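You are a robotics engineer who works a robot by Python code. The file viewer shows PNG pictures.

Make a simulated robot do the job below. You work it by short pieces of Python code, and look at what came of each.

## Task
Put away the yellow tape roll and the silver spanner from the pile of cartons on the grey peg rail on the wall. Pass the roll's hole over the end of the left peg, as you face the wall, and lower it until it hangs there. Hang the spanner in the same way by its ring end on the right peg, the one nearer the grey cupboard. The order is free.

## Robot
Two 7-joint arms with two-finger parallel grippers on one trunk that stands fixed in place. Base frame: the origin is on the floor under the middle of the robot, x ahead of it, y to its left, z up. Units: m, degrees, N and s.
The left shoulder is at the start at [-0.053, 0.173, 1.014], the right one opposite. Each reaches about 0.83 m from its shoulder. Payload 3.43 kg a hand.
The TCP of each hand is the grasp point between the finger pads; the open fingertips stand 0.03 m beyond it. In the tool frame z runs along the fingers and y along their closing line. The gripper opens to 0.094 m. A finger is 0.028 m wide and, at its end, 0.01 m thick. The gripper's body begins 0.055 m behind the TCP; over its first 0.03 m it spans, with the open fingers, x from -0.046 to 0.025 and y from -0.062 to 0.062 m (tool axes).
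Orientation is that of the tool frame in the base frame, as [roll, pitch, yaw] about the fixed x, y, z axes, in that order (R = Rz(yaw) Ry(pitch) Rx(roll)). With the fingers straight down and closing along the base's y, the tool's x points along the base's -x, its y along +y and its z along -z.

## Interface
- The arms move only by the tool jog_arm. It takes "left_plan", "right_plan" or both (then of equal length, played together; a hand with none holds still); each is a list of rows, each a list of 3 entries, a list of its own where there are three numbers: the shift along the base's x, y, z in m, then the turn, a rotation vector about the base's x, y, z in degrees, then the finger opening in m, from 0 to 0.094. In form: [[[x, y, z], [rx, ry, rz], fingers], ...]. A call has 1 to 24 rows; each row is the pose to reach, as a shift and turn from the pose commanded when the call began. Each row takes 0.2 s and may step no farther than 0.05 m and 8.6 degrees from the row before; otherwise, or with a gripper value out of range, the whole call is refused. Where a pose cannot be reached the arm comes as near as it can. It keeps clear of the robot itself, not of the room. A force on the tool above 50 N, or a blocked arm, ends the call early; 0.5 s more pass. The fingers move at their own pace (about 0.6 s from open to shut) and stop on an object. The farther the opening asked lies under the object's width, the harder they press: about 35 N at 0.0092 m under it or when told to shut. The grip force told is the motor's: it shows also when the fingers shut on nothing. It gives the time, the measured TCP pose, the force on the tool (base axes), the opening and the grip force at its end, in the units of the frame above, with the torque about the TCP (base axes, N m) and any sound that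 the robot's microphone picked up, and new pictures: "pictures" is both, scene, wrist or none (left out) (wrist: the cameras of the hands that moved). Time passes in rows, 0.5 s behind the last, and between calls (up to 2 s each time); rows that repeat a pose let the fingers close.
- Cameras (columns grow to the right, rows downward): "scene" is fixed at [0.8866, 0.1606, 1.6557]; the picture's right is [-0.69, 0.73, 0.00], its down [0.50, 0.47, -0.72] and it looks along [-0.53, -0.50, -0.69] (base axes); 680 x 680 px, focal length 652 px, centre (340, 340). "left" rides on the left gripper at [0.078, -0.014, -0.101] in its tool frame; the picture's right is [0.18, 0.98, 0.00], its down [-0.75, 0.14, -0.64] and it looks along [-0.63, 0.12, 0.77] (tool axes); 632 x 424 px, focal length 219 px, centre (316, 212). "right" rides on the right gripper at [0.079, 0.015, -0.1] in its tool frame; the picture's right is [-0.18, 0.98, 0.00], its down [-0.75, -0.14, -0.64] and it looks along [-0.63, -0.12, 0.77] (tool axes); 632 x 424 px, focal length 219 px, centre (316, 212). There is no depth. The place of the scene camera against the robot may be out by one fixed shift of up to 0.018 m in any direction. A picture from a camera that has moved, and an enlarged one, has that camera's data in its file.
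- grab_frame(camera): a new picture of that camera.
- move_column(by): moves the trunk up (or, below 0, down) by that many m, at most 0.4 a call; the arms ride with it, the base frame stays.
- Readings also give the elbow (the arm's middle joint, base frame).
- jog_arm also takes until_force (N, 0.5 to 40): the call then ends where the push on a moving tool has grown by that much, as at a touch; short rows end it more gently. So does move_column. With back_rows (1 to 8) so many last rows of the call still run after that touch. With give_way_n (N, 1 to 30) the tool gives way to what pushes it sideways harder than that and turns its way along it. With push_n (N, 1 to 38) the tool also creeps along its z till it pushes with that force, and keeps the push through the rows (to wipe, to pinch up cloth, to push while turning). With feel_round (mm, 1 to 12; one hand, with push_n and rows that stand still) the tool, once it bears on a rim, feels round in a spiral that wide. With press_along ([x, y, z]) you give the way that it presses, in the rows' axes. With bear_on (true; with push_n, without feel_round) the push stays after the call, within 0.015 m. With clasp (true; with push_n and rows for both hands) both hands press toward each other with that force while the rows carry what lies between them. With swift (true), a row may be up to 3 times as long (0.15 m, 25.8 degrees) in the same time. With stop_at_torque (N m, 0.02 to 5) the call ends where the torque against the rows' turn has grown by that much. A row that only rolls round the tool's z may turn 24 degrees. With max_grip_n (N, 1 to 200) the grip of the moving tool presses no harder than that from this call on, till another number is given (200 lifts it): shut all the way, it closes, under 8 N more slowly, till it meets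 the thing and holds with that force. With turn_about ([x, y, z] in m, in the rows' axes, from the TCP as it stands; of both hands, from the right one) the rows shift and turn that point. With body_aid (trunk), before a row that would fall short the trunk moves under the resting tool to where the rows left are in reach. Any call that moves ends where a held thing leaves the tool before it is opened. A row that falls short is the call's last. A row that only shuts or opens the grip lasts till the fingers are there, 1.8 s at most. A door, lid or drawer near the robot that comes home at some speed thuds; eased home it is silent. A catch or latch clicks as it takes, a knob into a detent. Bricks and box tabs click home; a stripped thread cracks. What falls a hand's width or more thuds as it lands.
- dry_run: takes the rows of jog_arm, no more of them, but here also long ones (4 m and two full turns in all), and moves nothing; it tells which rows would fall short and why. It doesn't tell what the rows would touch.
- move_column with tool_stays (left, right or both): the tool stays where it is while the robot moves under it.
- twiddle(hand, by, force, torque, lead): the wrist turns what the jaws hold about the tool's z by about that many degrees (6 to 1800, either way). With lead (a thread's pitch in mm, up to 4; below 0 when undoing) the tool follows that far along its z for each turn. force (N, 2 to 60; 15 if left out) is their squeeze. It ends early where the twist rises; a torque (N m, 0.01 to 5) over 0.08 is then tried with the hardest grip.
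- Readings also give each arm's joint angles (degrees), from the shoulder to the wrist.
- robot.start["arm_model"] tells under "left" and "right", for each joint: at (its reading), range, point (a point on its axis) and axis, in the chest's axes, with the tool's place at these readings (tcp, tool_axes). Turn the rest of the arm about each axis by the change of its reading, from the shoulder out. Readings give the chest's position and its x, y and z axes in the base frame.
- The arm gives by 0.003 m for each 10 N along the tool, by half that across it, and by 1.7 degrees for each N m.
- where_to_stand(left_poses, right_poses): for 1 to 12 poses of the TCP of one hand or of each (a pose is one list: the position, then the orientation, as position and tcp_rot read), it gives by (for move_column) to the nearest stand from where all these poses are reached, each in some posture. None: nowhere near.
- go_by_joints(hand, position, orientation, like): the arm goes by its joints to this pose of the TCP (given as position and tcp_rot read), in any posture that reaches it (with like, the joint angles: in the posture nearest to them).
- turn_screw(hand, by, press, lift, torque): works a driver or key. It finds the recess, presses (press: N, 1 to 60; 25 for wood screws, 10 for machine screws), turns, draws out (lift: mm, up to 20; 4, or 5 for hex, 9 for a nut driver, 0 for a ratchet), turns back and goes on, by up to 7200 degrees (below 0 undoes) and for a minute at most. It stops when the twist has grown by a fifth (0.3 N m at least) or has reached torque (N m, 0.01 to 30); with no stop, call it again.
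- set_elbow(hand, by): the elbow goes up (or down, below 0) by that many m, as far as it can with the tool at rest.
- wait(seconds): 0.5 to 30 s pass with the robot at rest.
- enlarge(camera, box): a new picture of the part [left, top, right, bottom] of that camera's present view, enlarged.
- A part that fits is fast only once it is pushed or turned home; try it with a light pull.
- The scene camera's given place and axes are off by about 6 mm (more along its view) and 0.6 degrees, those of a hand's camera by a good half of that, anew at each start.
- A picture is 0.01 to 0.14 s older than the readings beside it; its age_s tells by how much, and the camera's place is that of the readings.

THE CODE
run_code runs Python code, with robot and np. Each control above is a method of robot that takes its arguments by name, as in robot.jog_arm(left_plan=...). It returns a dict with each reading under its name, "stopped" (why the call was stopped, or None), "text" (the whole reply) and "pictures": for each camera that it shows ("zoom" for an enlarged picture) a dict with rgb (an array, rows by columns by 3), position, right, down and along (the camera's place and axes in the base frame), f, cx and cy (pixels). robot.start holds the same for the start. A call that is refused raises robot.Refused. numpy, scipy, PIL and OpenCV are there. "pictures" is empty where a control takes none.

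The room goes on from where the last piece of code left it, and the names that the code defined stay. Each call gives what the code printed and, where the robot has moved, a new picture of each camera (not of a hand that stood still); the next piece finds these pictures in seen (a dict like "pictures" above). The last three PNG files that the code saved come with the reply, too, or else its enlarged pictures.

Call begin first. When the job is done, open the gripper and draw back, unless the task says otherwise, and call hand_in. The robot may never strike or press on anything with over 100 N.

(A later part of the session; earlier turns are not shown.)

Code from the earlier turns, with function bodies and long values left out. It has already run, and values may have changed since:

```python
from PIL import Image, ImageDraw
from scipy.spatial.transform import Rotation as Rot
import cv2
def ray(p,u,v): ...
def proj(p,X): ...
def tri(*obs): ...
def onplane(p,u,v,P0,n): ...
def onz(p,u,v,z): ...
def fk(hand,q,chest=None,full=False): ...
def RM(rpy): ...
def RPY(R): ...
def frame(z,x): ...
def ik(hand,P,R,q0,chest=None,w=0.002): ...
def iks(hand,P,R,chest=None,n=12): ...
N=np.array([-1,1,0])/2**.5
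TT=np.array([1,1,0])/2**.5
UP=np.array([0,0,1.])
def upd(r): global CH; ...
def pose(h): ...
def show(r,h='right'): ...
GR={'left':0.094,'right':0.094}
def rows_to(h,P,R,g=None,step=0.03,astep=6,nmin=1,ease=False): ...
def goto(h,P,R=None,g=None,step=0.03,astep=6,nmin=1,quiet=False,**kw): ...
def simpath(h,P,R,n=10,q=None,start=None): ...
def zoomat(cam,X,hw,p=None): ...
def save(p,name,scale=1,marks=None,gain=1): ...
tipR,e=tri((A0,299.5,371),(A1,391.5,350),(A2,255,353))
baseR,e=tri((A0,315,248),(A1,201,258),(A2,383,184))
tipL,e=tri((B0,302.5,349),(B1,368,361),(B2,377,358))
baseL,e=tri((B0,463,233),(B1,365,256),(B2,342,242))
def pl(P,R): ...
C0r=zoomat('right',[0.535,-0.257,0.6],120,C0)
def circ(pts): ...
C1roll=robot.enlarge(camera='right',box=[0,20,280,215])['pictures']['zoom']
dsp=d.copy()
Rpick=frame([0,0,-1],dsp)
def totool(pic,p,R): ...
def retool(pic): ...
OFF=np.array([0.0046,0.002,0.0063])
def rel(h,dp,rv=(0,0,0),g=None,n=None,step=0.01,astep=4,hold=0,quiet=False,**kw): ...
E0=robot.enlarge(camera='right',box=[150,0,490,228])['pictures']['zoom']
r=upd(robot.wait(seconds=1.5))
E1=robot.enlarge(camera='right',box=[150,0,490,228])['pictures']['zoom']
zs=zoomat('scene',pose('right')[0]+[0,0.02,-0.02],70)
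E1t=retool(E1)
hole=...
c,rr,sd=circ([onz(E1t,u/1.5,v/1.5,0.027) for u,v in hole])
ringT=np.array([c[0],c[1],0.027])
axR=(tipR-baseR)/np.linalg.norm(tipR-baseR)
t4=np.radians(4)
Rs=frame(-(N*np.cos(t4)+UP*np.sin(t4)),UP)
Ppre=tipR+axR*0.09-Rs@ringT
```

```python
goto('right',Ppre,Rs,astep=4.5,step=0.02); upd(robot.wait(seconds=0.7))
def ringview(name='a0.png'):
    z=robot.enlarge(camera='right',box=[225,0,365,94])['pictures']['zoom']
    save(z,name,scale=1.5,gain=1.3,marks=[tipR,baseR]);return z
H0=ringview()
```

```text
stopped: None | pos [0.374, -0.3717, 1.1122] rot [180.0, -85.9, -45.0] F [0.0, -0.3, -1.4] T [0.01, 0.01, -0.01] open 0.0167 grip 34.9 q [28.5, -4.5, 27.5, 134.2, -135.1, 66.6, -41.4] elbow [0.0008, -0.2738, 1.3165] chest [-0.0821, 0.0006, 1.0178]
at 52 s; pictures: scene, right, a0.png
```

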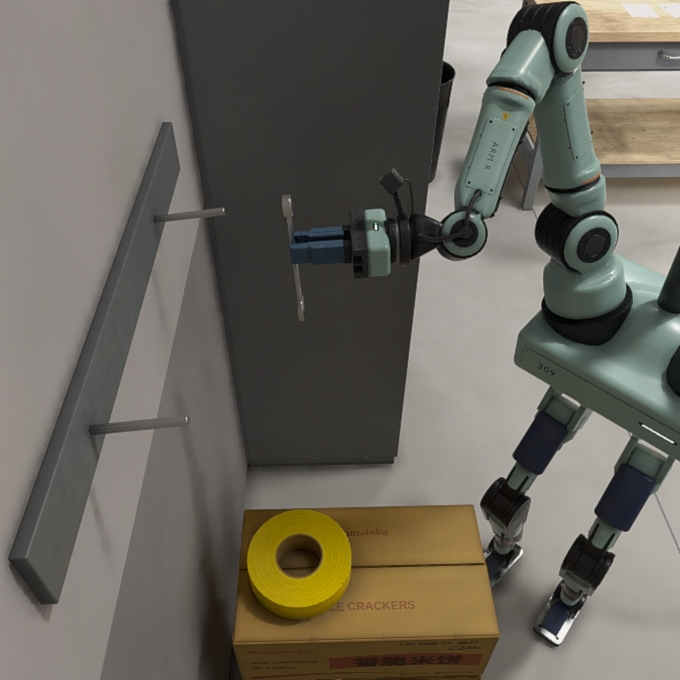

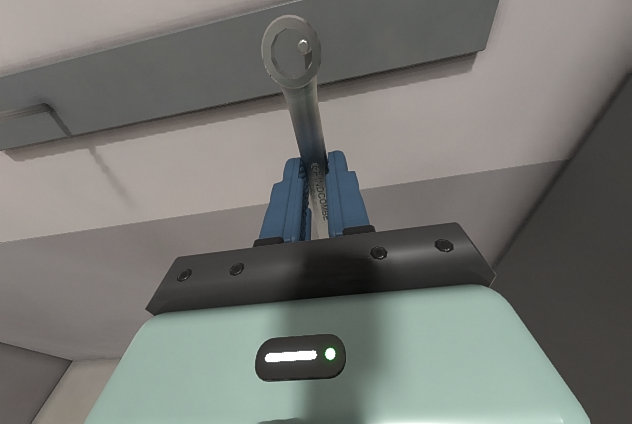

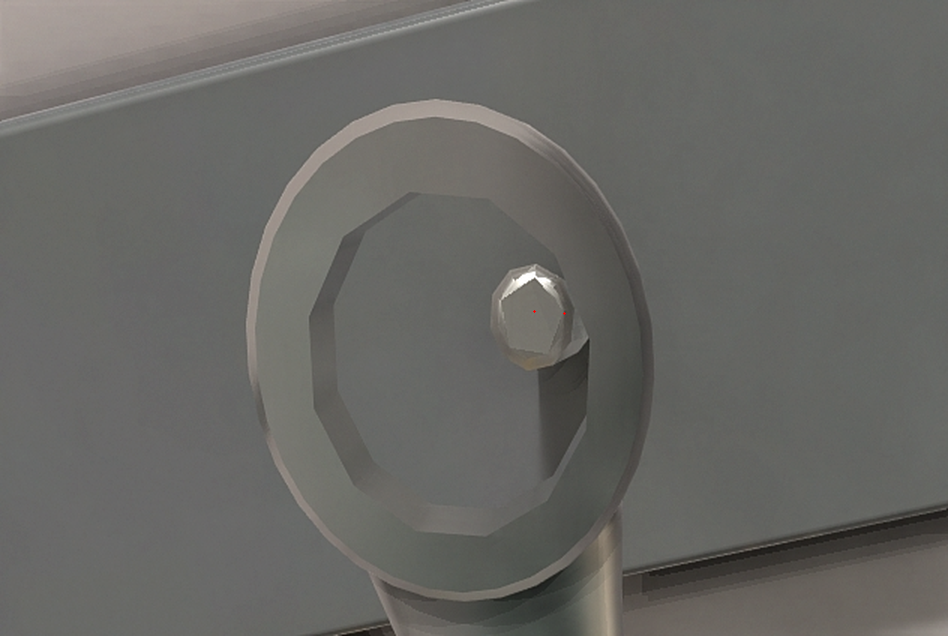

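```python
p,R=pose('right')
tgt=tipR+axR*0.021-R@ringT
rel('right',tgt-p,step=0.008,until_force=4); upd(robot.wait(seconds=0.7))
H1=ringview()
p,R=pose('right');print('tip in tool',R.T@(tipR-p),'ring',ringT)
zs=zoomat('scene',tipR,57); save(zs,'a1.png',gain=1.5)
```

```text
stopped: None | pos [0.4179, -0.4212, 1.106] rot [179.7, -86.3, -44.6] F [0.1, -0.3, -1.4] T [-0.01, 0.02, 0.03] open 0.0167 grip 34.5 q [31.5, 3.1, 23.6, 123.3, -142.0, 61.8, -41.5] elbow [0.0354, -0.2957, 1.2982] chest [-0.082, 0.0006, 1.0178]
tip in tool [0.0705 0.0004 0.0485] ring [0.0734 0.0022 0.027 ]
at 56 s; pictures: scene, right, a0.png, a1.png
```

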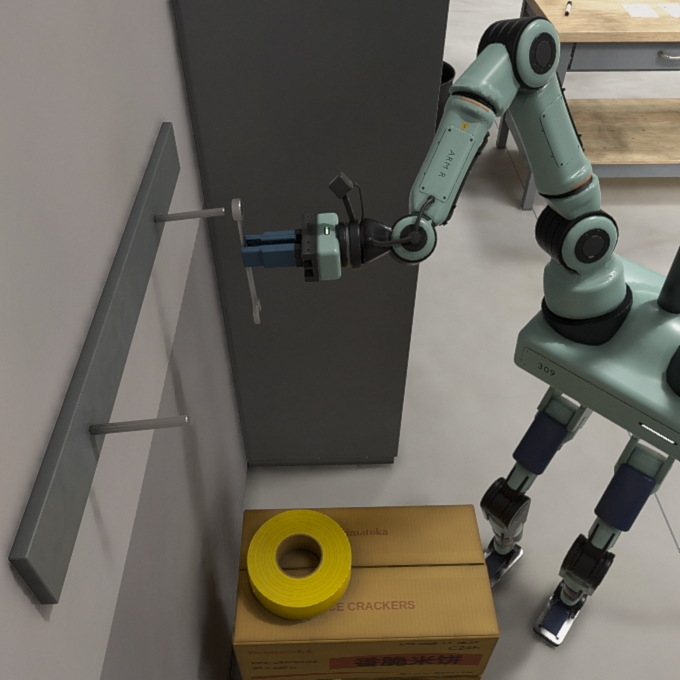

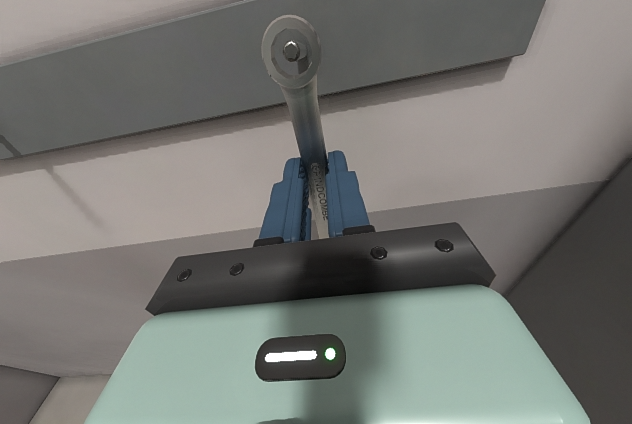

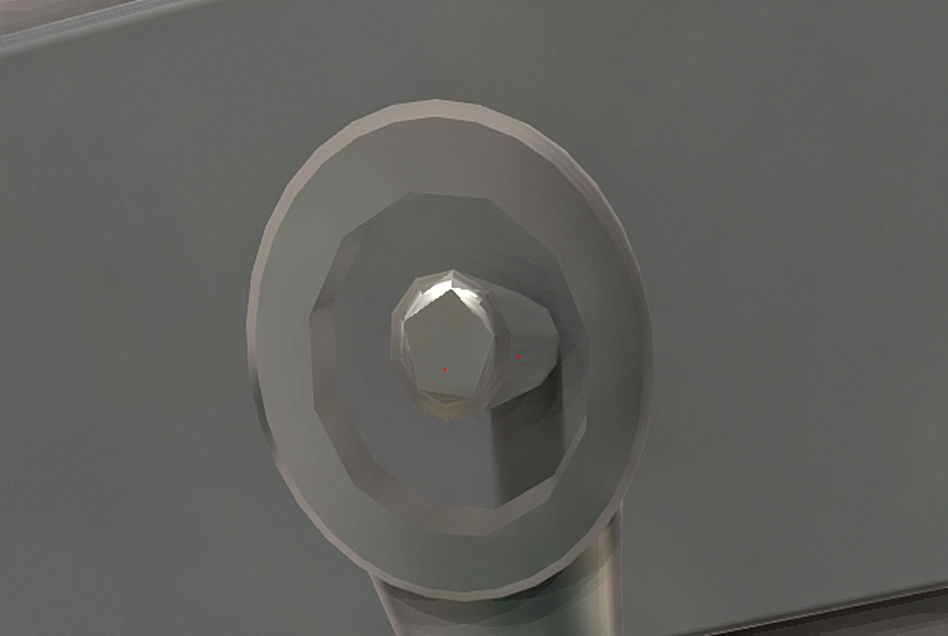

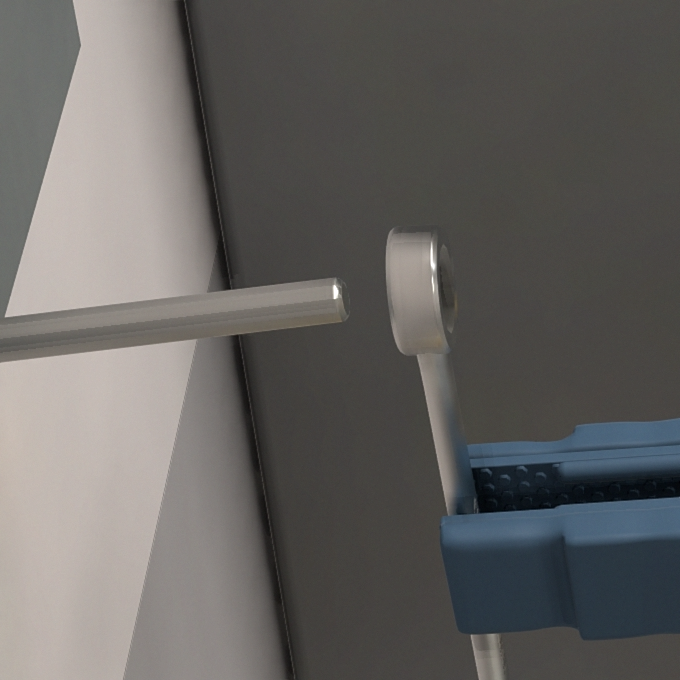

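```python
tt=onz(retool(H1),449/1.5,345/1.5,0.0485);axT=R.T@axR
on=tt+axT*((0.032-tt[2])/axT[2]);err=on-np.array([ringT[0],ringT[1],0.032]);print(tt,on,err)
rel('right',R@err,hold=1)
rel('right',-axR*0.036,step=0.003,until_force=3); upd(robot.wait(seconds=0.5))
H2=ringview()
zs=zoomat('scene',tipR,57); save(zs,'a1.png',gain=1.5)
```

```text
[0.0739 0.0003 0.0485] [0.0749 0.0003 0.032 ] [ 0.0015 -0.0019  0.    ]
stopped: None | pos [0.4186, -0.4194, 1.1072] rot [-179.8, -86.2, -45.1] F [0.4, -0.1, -0.6] T [0.02, 0.03, -0.01] open 0.0167 grip 34.7 q [31.3, 3.1, 23.8, 123.0, -141.5, 61.8, -42.0] elbow [0.039, -0.2958, 1.3] chest [-0.082, 0.0007, 1.0178]
stopped: None | pos [0.4457, -0.445, 1.102] rot [179.9, -86.3, -44.9] F [-0.5, 0.0, -0.6] T [-0.01, 0.01, -0.01] open 0.0167 grip 35.5 q [32.1, 7.6, 22.4, 116.3, -143.8, 59.0, -42.9] elbow [0.0553, -0.3069, 1.2869] chest [-0.082, 0.0006, 1.0178]
at 60 s; pictures: scene, right, a0.png, a1.png
```

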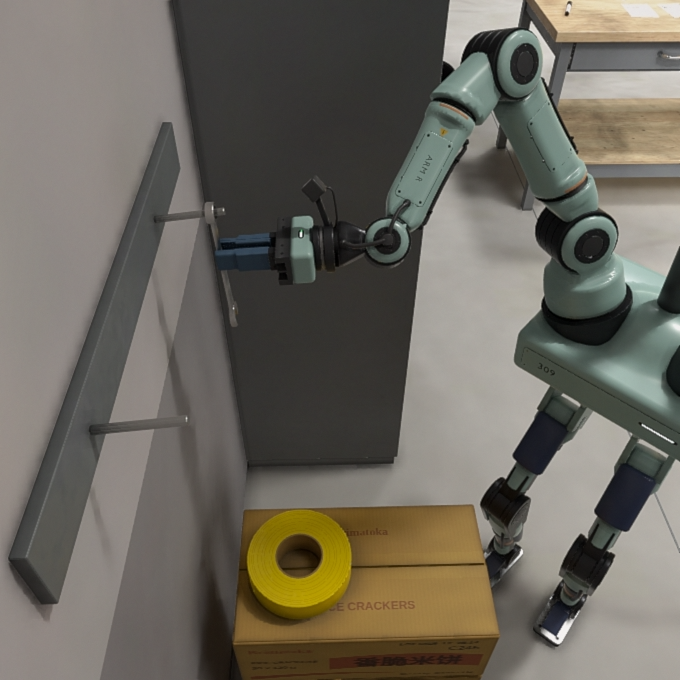

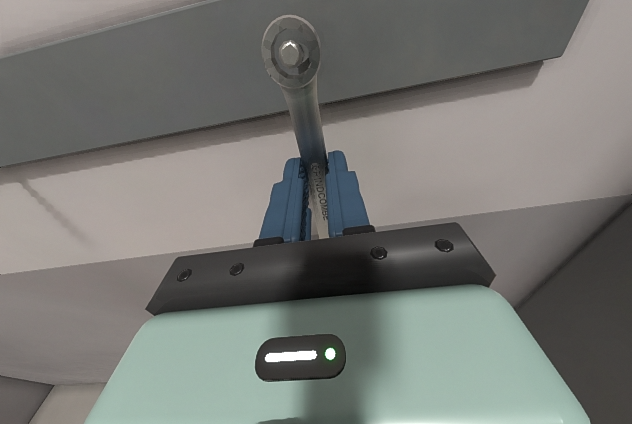

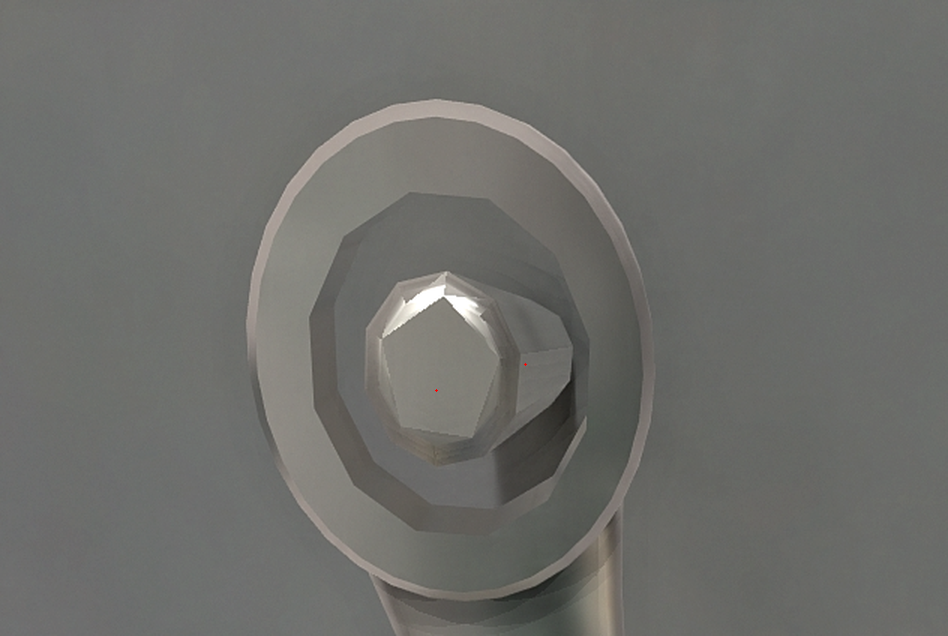

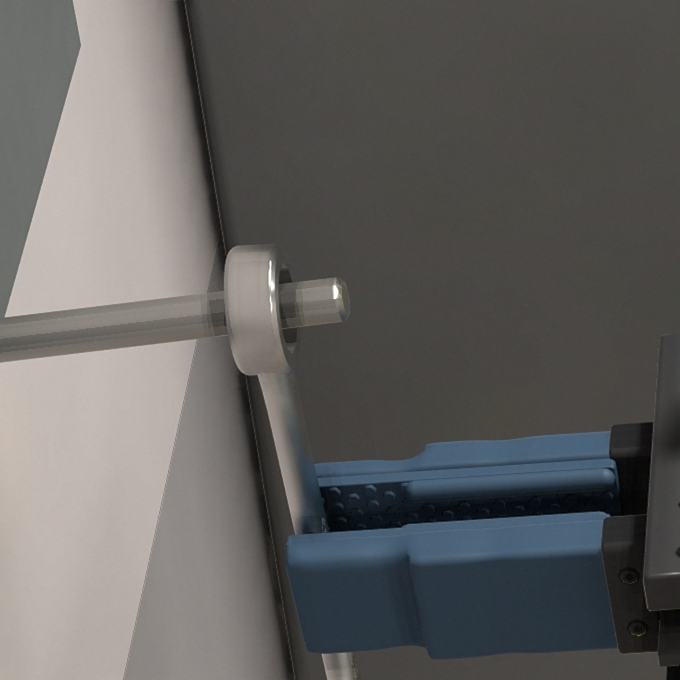

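```python
r=rel('right',-axR*0.047,step=0.004,until_force=3)
if not r['stopped']:
    p,R=pose('right')
    rv=np.degrees(Rot.from_matrix(frame(-(N*np.cos(0.02)+UP*np.sin(0.02)),UP)@R.T).as_rotvec());print(rv)
    rel('right',[0,0,0],rv=rv,n=4,turn_about=(R@(ringT-OFF+[0,0,0.005])).tolist(),until_force=3)
    r=upd(robot.wait(seconds=1));show(r)
H3=ringview()
zs=zoomat('scene',(tipR+baseR)/2-UP*0.05,75); save(zs,'a1.png',gain=1.5)
```

```text
stopped: None | pos [0.4782, -0.4775, 1.0974] rot [179.8, -86.4, -44.9] F [-0.7, -0.4, -1.6] T [0.01, 0.04, -0.02] open 0.0167 grip 35.3 q [35.5, 13.8, 23.9, 106.4, -145.9, 55.0, -45.3] elbow [0.0773, -0.3271, 1.2667] chest [-0.0827, 0.0001, 1.0181]
[-1.7279 -1.7427  0.0999]
stopped: None | pos [0.4798, -0.4794, 1.0943] rot [178.7, -88.3, -43.8] F [-0.1, 0.2, -1.3] T [0.02, 0.04, 0.06] open 0.0167 grip 35.4 q [35.7, 14.9, 23.6, 106.5, -149.0, 57.4, -43.3] elbow [0.0841, -0.3301, 1.2658] chest [-0.0828, 0.0, 1.0181]
stopped: None | pos [0.4795, -0.4805, 1.0948] rot [178.0, -88.4, -42.9] F [0.4, 1.1, -0.8] T [0.0, 0.05, -0.02] open 0.0167 grip 35.0 q [35.7, 14.9, 23.6, 106.4, -148.9, 57.3, -43.4] elbow [0.0841, -0.3301, 1.2658] chest [-0.0829, 0.0, 1.0181]
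at 65 s; pictures: scene, right, a0.png, a1.png
```

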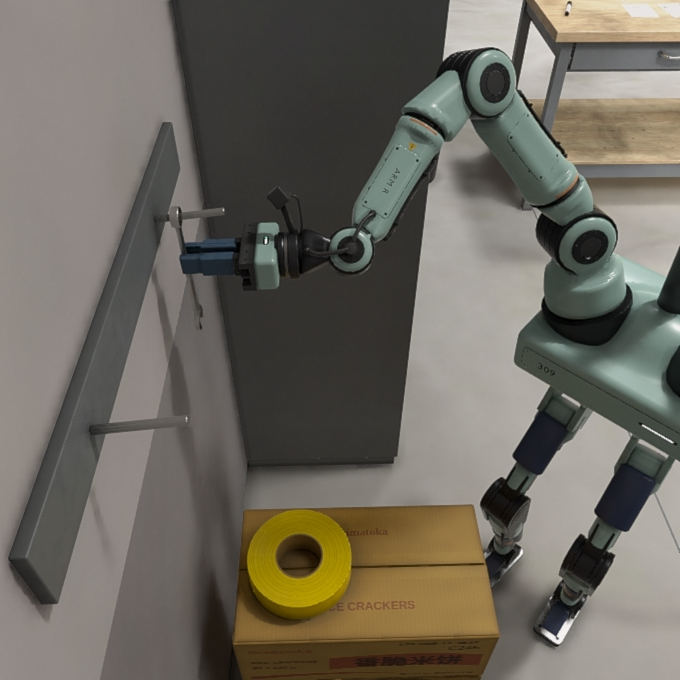

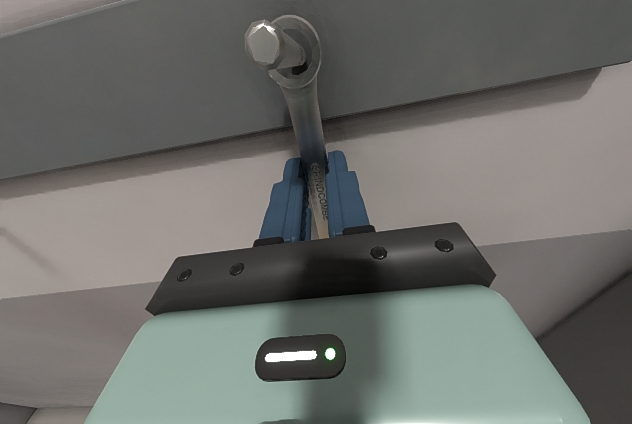

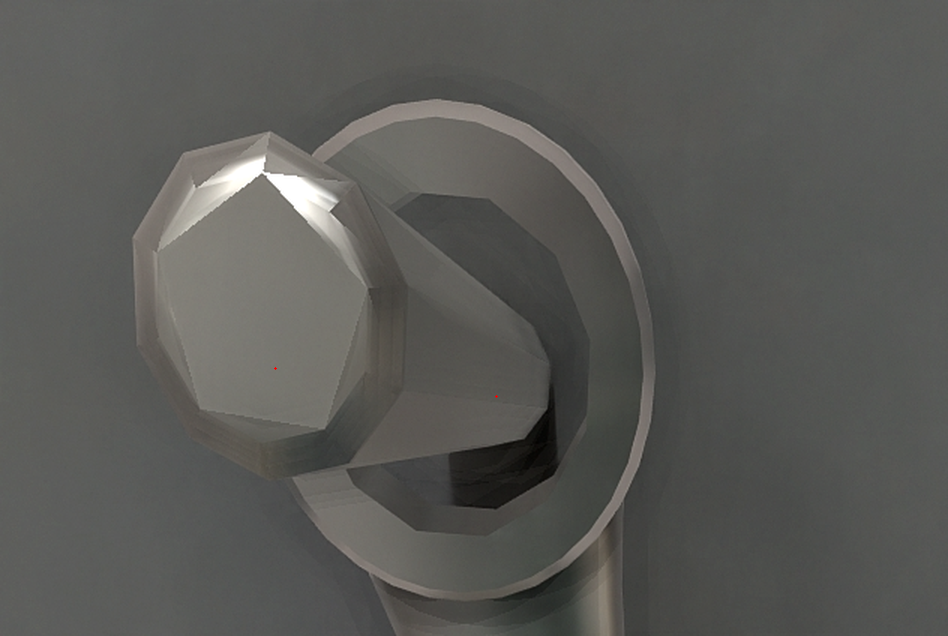

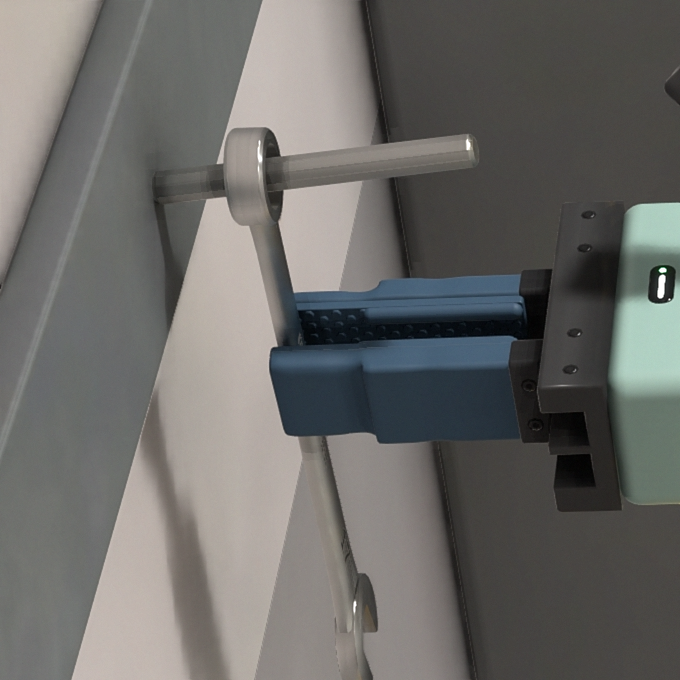

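```python
r=rel('right',[0,0,-0.007],n=14,until_force=2.0)
r=upd(robot.wait(seconds=1));show(r)
H4=ringview()
zs=zoomat('scene',(tipR+baseR)/2-UP*0.05,75); save(zs,'a1.png',gain=1.5)
```

```text
stopped: stopped in row 11 (right hand): the force on the tool changed by as much as was asked; the commanded pose now lies on the row's line, as far along as the tool got | pos [0.479, -0.4806, 1.092] rot [178.8, -88.5, -43.6] F [0.4, -0.3, 0.0] T [0.02, -0.02, 0.01] open 0.0167 grip 34.8 q [35.7, 15.3, 23.4, 106.7, -149.5, 57.8, -42.8] elbow [0.0851, -0.3338, 1.2607] chest [-0.083, 0.0001, 1.0181]
stopped: None | pos [0.479, -0.4806, 1.0921] rot [178.8, -88.5, -43.7] F [-0.5, -1.2, 0.0] T [-0.02, -0.02, -0.02] open 0.0167 grip 35.1 q [35.7, 15.3, 23.4, 106.7, -149.5, 57.8, -42.8] elbow [0.0851, -0.3338, 1.2607] chest [-0.083, 0.0001, 1.0181]
at 69 s; pictures: scene, right, a0.png, a1.png
```

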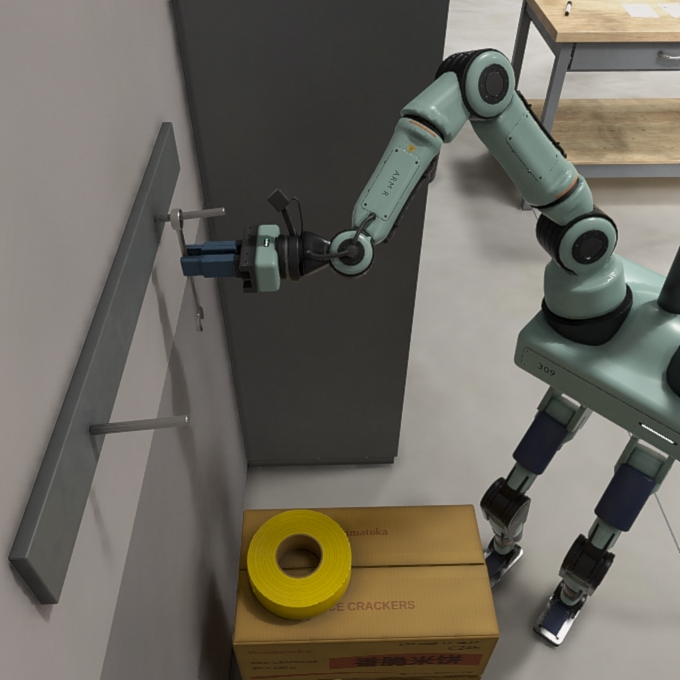

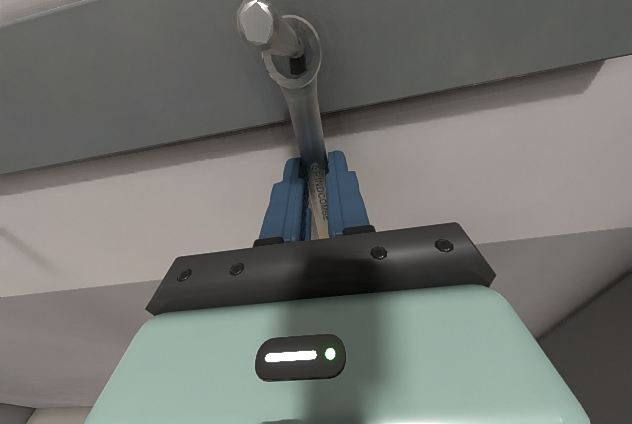

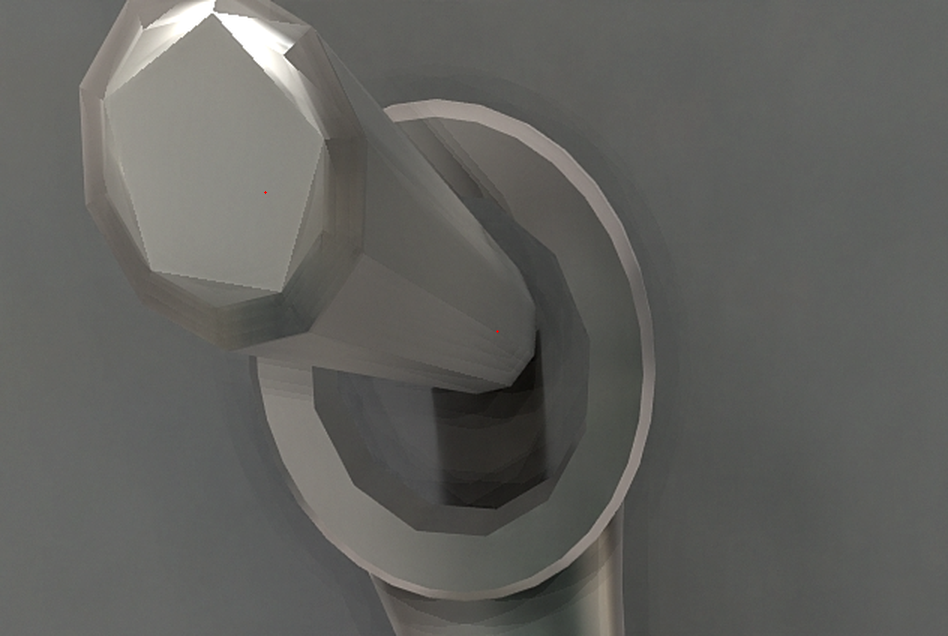

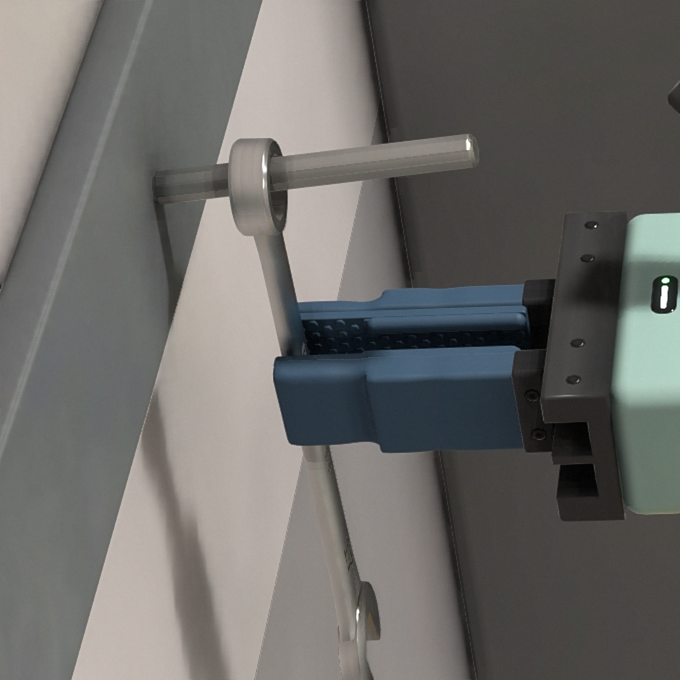

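```python
rows=[[[0,0,0],[0,0,0],g] for g in (0.010,0.014,0.018,0.022,0.028,0.036,0.045,0.045)]
r=upd(robot.jog_arm(right_plan=rows));GR['right']=0.045;show(r)
upd(robot.wait(seconds=1))
rel('right',N*0.03,step=0.006)
rel('right',N*0.11,step=0.02)
r=upd(robot.wait(seconds=2));show(r)
zs=zoomat('scene',(tipR+baseR)/2-UP*0.07,90); save(zs,'a1.png',gain=1.5)
```

```text
stopped: None | pos [0.4791, -0.4807, 1.0922] rot [179.8, -88.5, -44.7] F [-0.1, -0.4, 0.4] T [0.03, 0.0, 0.01] open 0.045 grip 0.1 q [35.7, 15.3, 23.4, 106.7, -149.5, 57.8, -42.8] elbow [0.0851, -0.3338, 1.2607] chest [-0.0829, 0.0001, 1.0181]
stopped: None | pos [0.458, -0.4584, 1.0928] rot [-178.8, -88.6, -46.1] F [0.1, 0.2, -0.3] T [0.03, 0.01, 0.0] open 0.045 grip 0.0 q [35.0, 11.9, 23.9, 113.3, -148.5, 61.1, -41.2] elbow [0.0718, -0.3201, 1.2751] chest [-0.083, 0.0002, 1.0181]
stopped: None | pos [0.3798, -0.3809, 1.0922] rot [-179.5, -88.5, -45.4] F [0.1, -0.1, 0.4] T [0.02, -0.02, -0.01] open 0.045 grip 0.1 q [30.4, 0.9, 27.0, 134.4, -141.4, 72.5, -37.2] elbow [0.0247, -0.2879, 1.3056] chest [-0.0828, 0.0, 1.0181]
stopped: None | pos [0.38, -0.381, 1.0921] rot [179.7, -88.5, -44.6] F [-0.2, -0.9, 0.4] T [-0.01, -0.03, 0.02] open 0.045 grip 0.0 q [30.4, 1.0, 27.0, 134.4, -141.4, 72.5, -37.2] elbow [0.0247, -0.2879, 1.3056] chest [-0.0829, 0.0001, 1.0181]
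at 77 s; pictures: scene, right, a1.png
```

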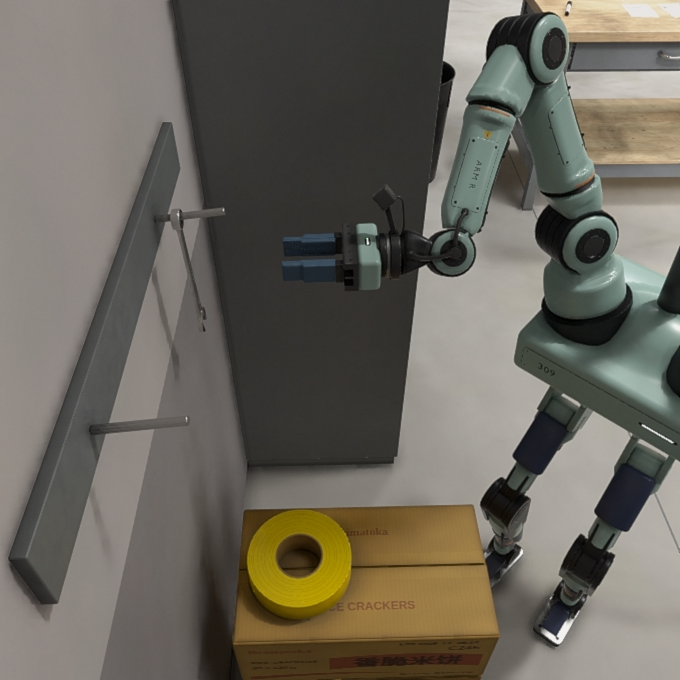

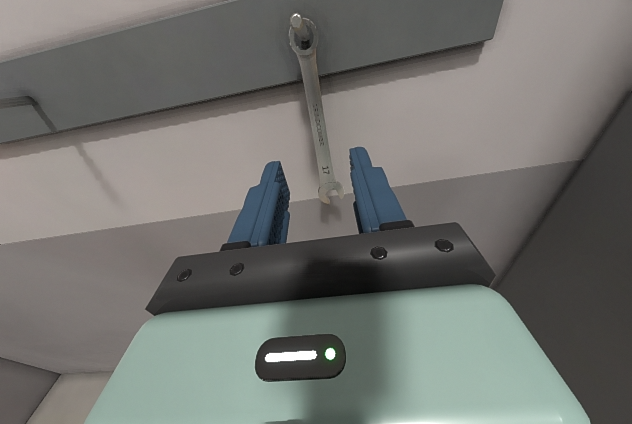

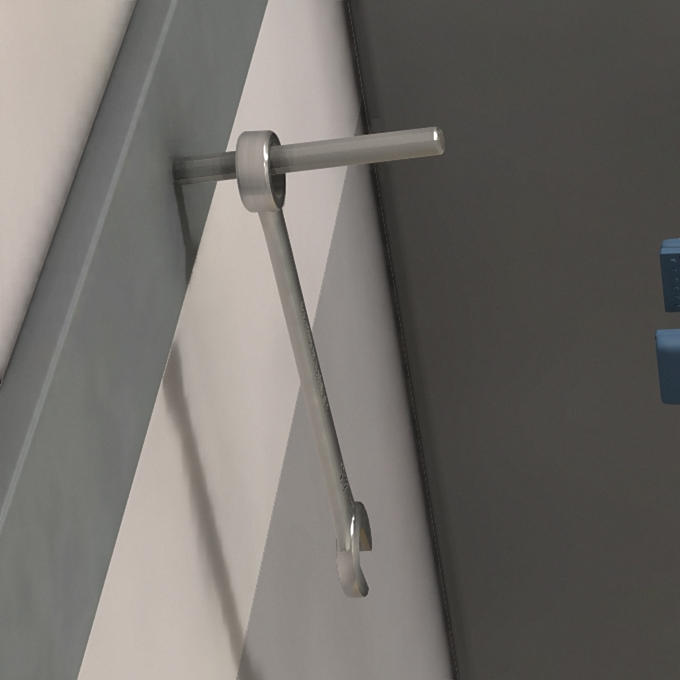

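```python
def holecontour(pic,seed):
    hsv=cv2.cvtColor(pic['rgb'],cv2.COLOR_RGB2HSV).astype(int)
    yel=((hsv[...,0]>=23)&(hsv[...,0]<=34)&(hsv[...,1]>215)).astype(np.uint8)
    yel=cv2.morphologyEx(yel,cv2.MORPH_CLOSE,np.ones((5,5),np.uint8))
    n,lab=cv2.connectedComponents(1-yel)
    m=(lab==lab[int(seed[1]),int(seed[0])]).astype(np.uint8)
    m=cv2.morphologyEx(m,cv2.MORPH_OPEN,np.ones((5,5),np.uint8))
    cs,_=cv2.findContours(m,cv2.RETR_EXTERNAL,cv2.CHAIN_APPROX_NONE)
    c=max(cs,key=cv2.contourArea)
    return cv2.convexHull(c)[:,0,:].astype(float)+0.5
c0=holecontour(C0r,(230,200));c1=holecontour(C1roll,(170,240))
print(len(c0),len(c1),c0.min(0),c0.max(0),c1.min(0),c1.max(0))
for z in (0.6,0.604,0.608,0.612):
    print(z,circ([onz(C0r,u,v,z) for u,v in c0]),circ([onz(C1roll,u,v,z) for u,v in c1]))
out0=[(39,60),(50,170),(90,295),(200,455),(300,545),(420,608),(690,595),(770,510),(820,390),(825,270),(790,140)]
out1=[(20,320),(150,460),(300,555),(500,619),(600,595),(647,500),(630,400),(540,255),(400,135),(250,55),(100,24)]
for z in (0.604,0.608):
    print(z,circ([onz(C0r,u/1.5,v/1.5,z) for u,v in out0]),circ([onz(C1roll,u/1.5,v/1.5,z) for u,v in out1]))
```

```text
63 58 [185.5  70.5] [422.5 320.5] [116.5 169.5] [327.5 344.5]
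0.6 (array([ 0.5378, -0.2589]), np.float64(0.04259942458193052), np.float64(0.0001910395241245741)) (array([ 0.5409, -0.2579]), np.float64(0.042413197238645346), np.float64(0.0002057001747814001))
0.604 (array([ 0.5359, -0.2593]), np.float64(0.041881053172463045), np.float64(0.00018781794698924834)) (array([ 0.5365, -0.2583]), np.float64(0.041636042914526696), np.float64(0.00020193104652154286))
0.608 (array([ 0.534 , -0.2596]), np.float64(0.041162681762986174), np.float64(0.00018459636985392668)) (array([ 0.5322, -0.2586]), np.float64(0.040858888590414436), np.float64(0.00019816191826169428))
0.612 (array([ 0.532, -0.26 ]), np.float64(0.040444310353508484), np.float64(0.000181374792718603)) (array([ 0.5279, -0.259 ]), np.float64(0.040081734266298706), np.float64(0.00019439279000184133))
0.604 (array([ 0.5356, -0.259 ]), np.float64(0.08942761825763831), np.float64(0.0007112155918320503)) (array([ 0.5309, -0.2576]), np.float64(0.0858536931489675), np.float64(0.0022649530803050787))
0.608 (array([ 0.5337, -0.2593]), np.float64(0.0878936968467021), np.float64(0.0006990163535501895)) (array([ 0.5267, -0.258 ]), np.float64(0.08425119770988156), np.float64(0.002222676774559771))
at 77 s; pictures: none, as the robot has not moved
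```

```python
rollC=np.array([0.5355,-0.259,0.605])-Rpick@OFF;print(rollC)
axL=(tipL-baseL)/np.linalg.norm(tipL-baseL)
RhL=frame(-axL,UP)
baseLt=baseL-RhL@OFF;tipLt=tipL-RhL@OFF
Phang=baseLt+axL*0.049-TT*0.062-RhL[:,0]*0.0335;print(Phang)
print(robot.dry_run(right_plan=rows_to('right',Phang+axL*0.1+UP*0.02,RhL,step=0.1,astep=30)+rows_to('right',Phang+UP*0.02,RhL,step=1,astep=90)+rows_to('right',Phang,RhL,step=1,astep=90))['text'])
for ang in (-90,-100,-110,-75):
    xd=np.array([np.cos(np.radians(ang)),np.sin(np.radians(ang)),0]);Rr=frame([0,0,-1],xd)
    Pg=rollC+Rr[:,1]*0.062;Pg[2]=0.5985
    rows=rows_to('right',[0.4,-0.25,0.9],Rr,step=0.1,astep=30)+rows_to('right',Pg+UP*0.1,Rr,step=1,astep=180)+rows_to('right',Pg,Rr,step=1,astep=180)
    print(ang,Pg,robot.dry_run(right_plan=rows)['text'])
    print(ik('right',Pg,Rr,[19,65,19,97,-83,35,-20]))
```

```text
[ 0.5381 -0.2547  0.6113]
[ 0.6825 -0.2771  1.1302]
every row is in reach
-90 [ 0.4761 -0.2547  0.5985] every row is in reach
(array([ 27.7991,  76.4036,  33.1463,  58.7028, -66.9201,  52.4954,
       -68.5485]), np.float64(0.0021035288800421133))
-100 [ 0.477  -0.2439  0.5985] every row is in reach
(array([ 26.4293,  76.4164,  32.1338,  58.9606, -66.3045,  52.0904,
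       -57.4114]), np.float64(0.0019040786792734615))
-110 [ 0.4798 -0.2335  0.5985] every row is in reach
(array([ 24.8887,  76.7923,  31.2829,  58.2922, -65.4836,  52.0379,
       -46.8316]), np.float64(0.001768533321147782))
-75 [ 0.4782 -0.2707  0.5985] every row is in reach
(array([ 29.3708,  77.0749,  34.9167,  56.5645, -67.468 ,  53.7276,
       -86.2065]), np.float64(0.0025299477180571214))
at 77 s; pictures: scene
```

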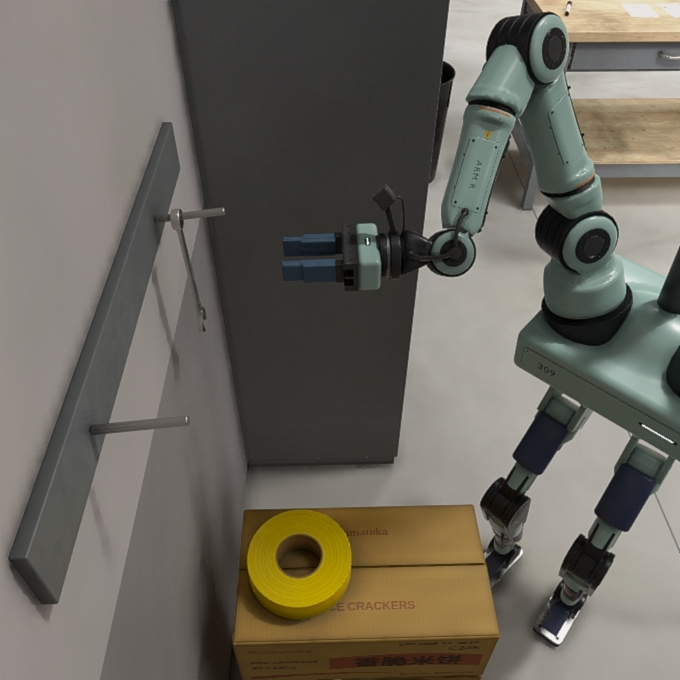

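```python
Rg=Rpick
Pg=rollC+Rg[:,1]*0.062;Pg[2]=0.599;print(Pg)
goto('right',[0.37,-0.22,0.92],Rg,g=0.08,astep=6)
goto('right',Pg+UP*0.13,Rg,step=0.025)
goto('right',Pg+UP*0.06,Rg,step=0.012); upd(robot.wait(seconds=0.7))
K0=robot.grab_frame(camera='right')['pictures']['right']
K0z=robot.enlarge(camera='right',box=[80,0,460,255])['pictures']['zoom'];save(K0z,'a0.png',scale=1.5,gain=1.2)
p,R=pose('right')
u,v=proj(K0z,[0.5355,-0.259,0.605]);ck=holecontour(K0z,(u,v))
print(len(ck),ck.min(0),ck.max(0))
zs=zoomat('scene',rollC+UP*0.03,90); save(zs,'a1.png',gain=1.2)
```

```text
[ 0.4766 -0.2466  0.599 ]
stopped: None | pos [0.3707, -0.2202, 0.9201] rot [-180.0, -0.1, -97.7] F [0.1, 0.5, 0.0] T [0.03, 0.0, -0.02] open 0.0798 grip 0.2 q [30.8, 22.1, 41.3, 103.3, -41.1, 61.1, -55.1] elbow [0.115, -0.3232, 1.2448] chest [-0.0823, 0.0002, 1.017]
stopped: None | pos [0.4759, -0.2462, 0.7298] rot [180.0, 0.1, -97.6] F [-0.1, 0.1, 0.2] T [-0.01, 0.0, -0.01] open 0.0798 grip 0.0 q [24.6, 57.0, 30.6, 73.2, -55.9, 56.3, -59.0] elbow [0.2259, -0.3182, 1.0808] chest [-0.0825, 0.0, 1.0169]
stopped: None | pos [0.4772, -0.2457, 0.6571] rot [180.0, 0.1, -97.6] F [0.4, -0.5, 0.5] T [0.02, 0.0, 0.0] open 0.0798 grip 0.0 q [24.1, 66.1, 27.1, 67.2, -58.1, 51.4, -59.8] elbow [0.2382, -0.3107, 1.032] chest [-0.0825, 0.0, 1.0169]
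4 [0.5 0.5] [631.5 423.5]
at 86 s; pictures: scene, right, a0.png, a1.png
```

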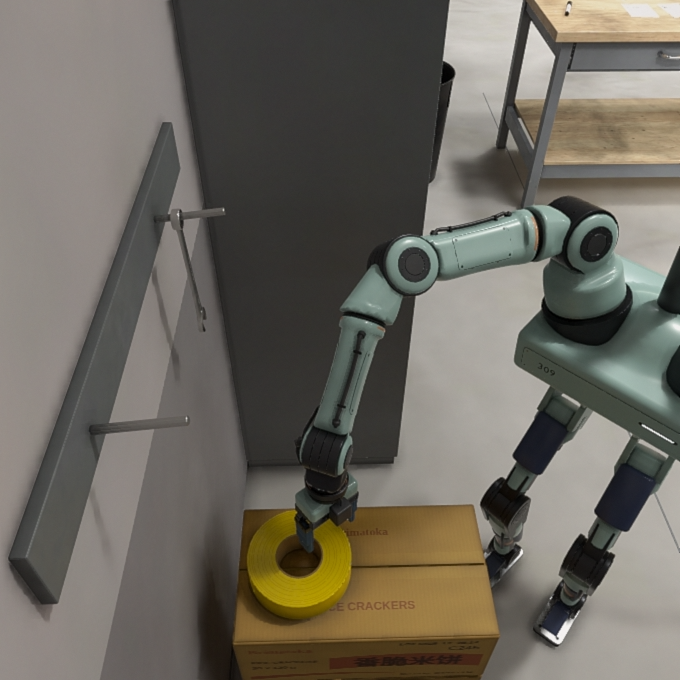

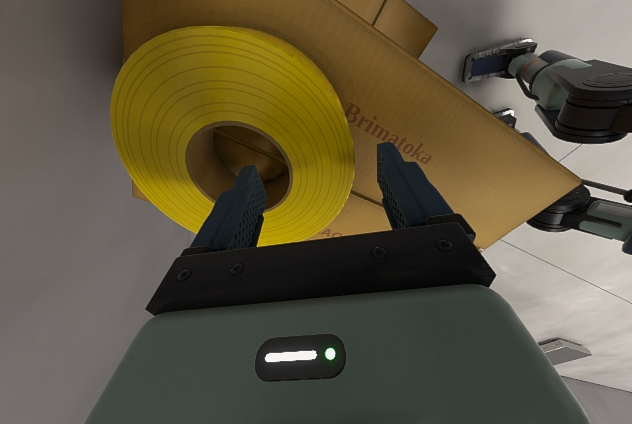

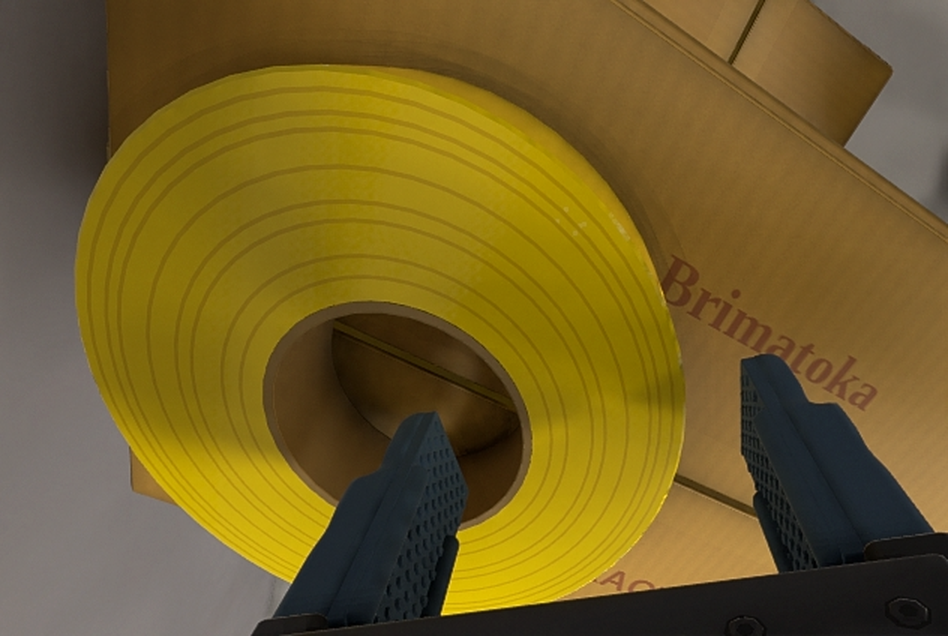

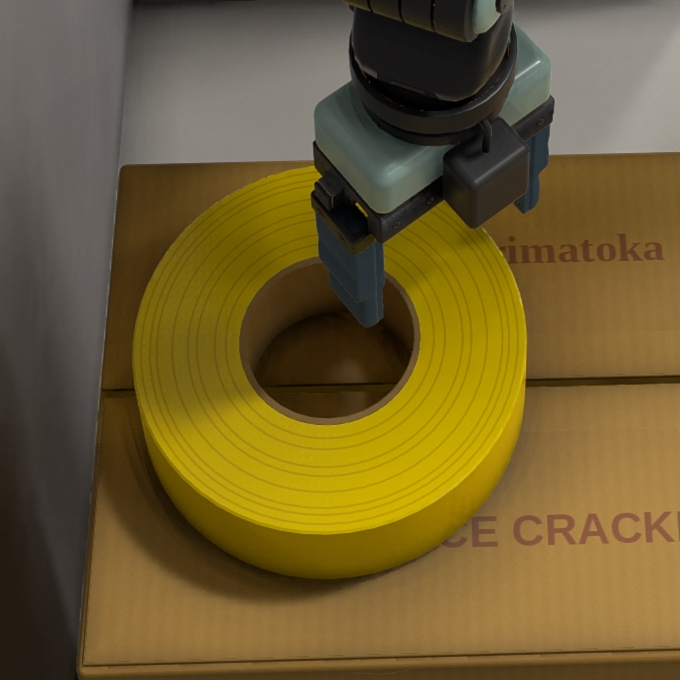

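```python
Kt=retool(K0z)
core=[(263,400),(290,330),(365,301),(450,325),(515,385),(532,450),(505,505),(300,478)]
outer=[(75,270),(110,168),(200,88),(310,65),(100,395),(180,510),(290,583),(640,540),(683,440),(668,310),(560,598)]
cc,rr,sd=circ([onz(Kt,u/1.5,v/1.5,0.052) for u,v in core]);print(cc-OFF[:2],rr,sd)
co,ro,sd=circ([onz(Kt,u/1.5,v/1.5,0.052) for u,v in outer]);print(co-OFF[:2],ro,sd)
errT=np.r_[cc-OFF[:2]-np.array([0,-0.062]),0];print(errT)
if np.linalg.norm(errT)<0.005:
    rel('right',R@errT,hold=1)
    rel('right',[0,0,0.5995-0.6575],step=0.004,until_force=4)
```

```text
[ 0.0009 -0.0607] 0.040542164259070944 0.0001873366182518685
[ 0.0008 -0.0603] 0.08807425441033452 0.0003847430135064263
[0.0009 0.0013 0.    ]
stopped: None | pos [0.4767, -0.2462, 0.6571] rot [180.0, 0.0, -97.6] F [0.0, 0.3, 0.0] T [-0.03, 0.0, 0.03] open 0.0798 grip 0.2 q [24.1, 66.0, 27.1, 67.4, -58.2, 51.3, -59.7] elbow [0.2388, -0.3132, 1.0335] chest [-0.0824, 0.0, 1.0169]
stopped: None | pos [0.4759, -0.2474, 0.6003] rot [-179.9, 0.1, -97.6] F [-0.1, -0.3, -0.5] T [-0.01, 0.0, -0.01] open 0.0798 grip 0.1 q [23.9, 74.2, 25.1, 59.8, -58.9, 48.6, -61.9] elbow [0.2453, -0.3022, 0.988] chest [-0.0824, 0.0, 1.0169]
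at 90 s; pictures: scene, right
```

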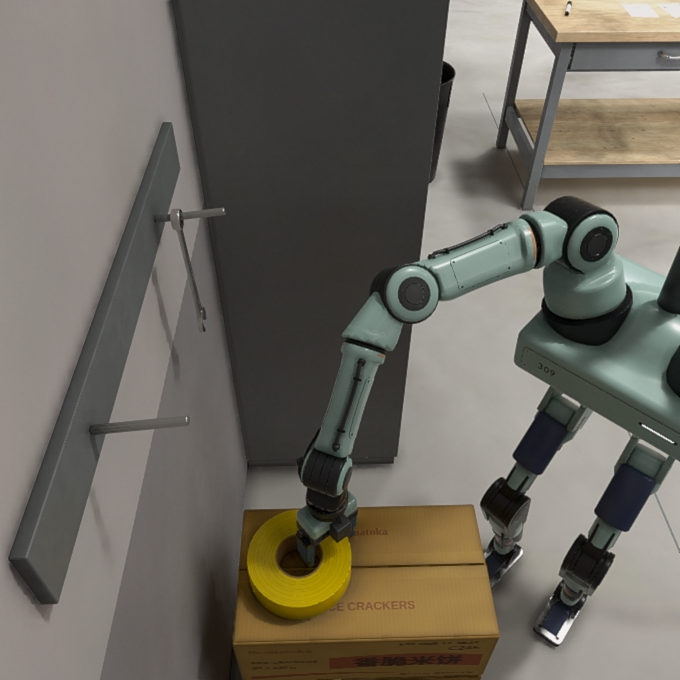

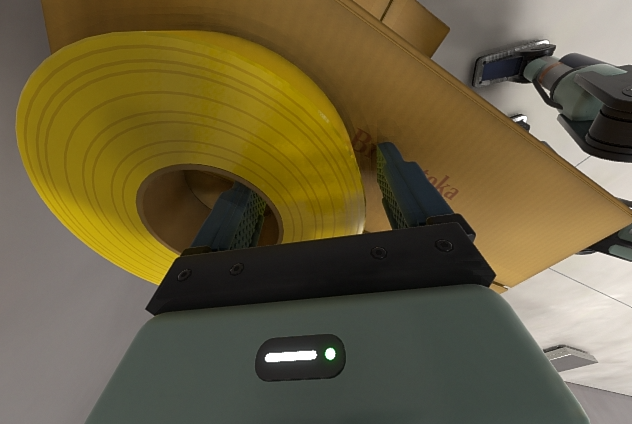

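```python
rel('right',[0,0,-0.0015],hold=1)
rows=[[[0,0,0],[0,0,0],g] for g in (0.07,0.062,0.056,0.05,0.04,0.0,0.0,0.0)]
r=upd(robot.jog_arm(right_plan=rows));GR['right']=0.0;show(r)
K1=robot.grab_frame(camera='right')['pictures']['right']
rel('right',[0,0,0.012],step=0.002)
rel('right',[0,0,0.015],step=0.004)
r=upd(robot.wait(seconds=1.5));show(r)
K2=robot.grab_frame(camera='right')['pictures']['right']
Image.fromarray(np.vstack([K1['rgb'][:320],K2['rgb'][:320]])).save('a0.png')
zs=zoomat('scene',rollC+UP*0.03,90); save(zs,'a1.png',gain=1.2)
```

```text
stopped: None | pos [0.475, -0.2476, 0.5974] rot [180.0, 0.1, -97.6] F [0.6, 0.1, -0.3] T [0.02, 0.03, 0.0] open 0.0798 grip 0.0 q [23.8, 74.6, 25.0, 59.4, -58.9, 48.6, -62.1] elbow [0.2422, -0.3024, 0.986] chest [-0.0824, 0.0, 1.0169]
stopped: None | pos [0.4746, -0.2475, 0.5973] rot [180.0, -0.1, -97.3] F [-0.4, 0.4, -0.4] T [0.06, -0.09, -0.01] open 0.0565 grip 33.8 q [23.8, 74.6, 25.1, 59.4, -58.9, 48.6, -62.5] elbow [0.2422, -0.3024, 0.986] chest [-0.0825, 0.0, 1.0168]
stopped: None | pos [0.4758, -0.2469, 0.6109] rot [179.7, -0.1, -97.3] F [0.5, 0.1, -8.1] T [0.08, 0.55, -0.01] open 0.0558 grip 33.3 q [23.7, 72.6, 25.2, 61.4, -58.4, 49.4, -62.0] elbow [0.2432, -0.3035, 0.998] chest [-0.0825, -0.0017, 1.0184]
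stopped: None | pos [0.4747, -0.2474, 0.6239] rot [179.8, 0.2, -97.1] F [0.1, -0.4, -9.8] T [0.08, 0.56, 0.04] open 0.0558 grip 33.3 q [24.5, 70.3, 26.5, 64.2, -59.4, 49.7, -60.7] elbow [0.2407, -0.3064, 1.0077] chest [-0.082, -0.0017, 1.0184]
stopped: None | pos [0.4745, -0.2469, 0.624] rot [-180.0, -0.1, -97.3] F [0.7, 0.1, -9.1] T [0.05, 0.56, 0.02] open 0.0558 grip 32.8 q [24.3, 70.3, 26.3, 64.3, -59.5, 49.6, -60.4] elbow [0.2418, -0.3094, 1.012] chest [-0.0825, -0.0017, 1.0184]
at 98 s; pictures: scene, right, a0.png, a1.png
```

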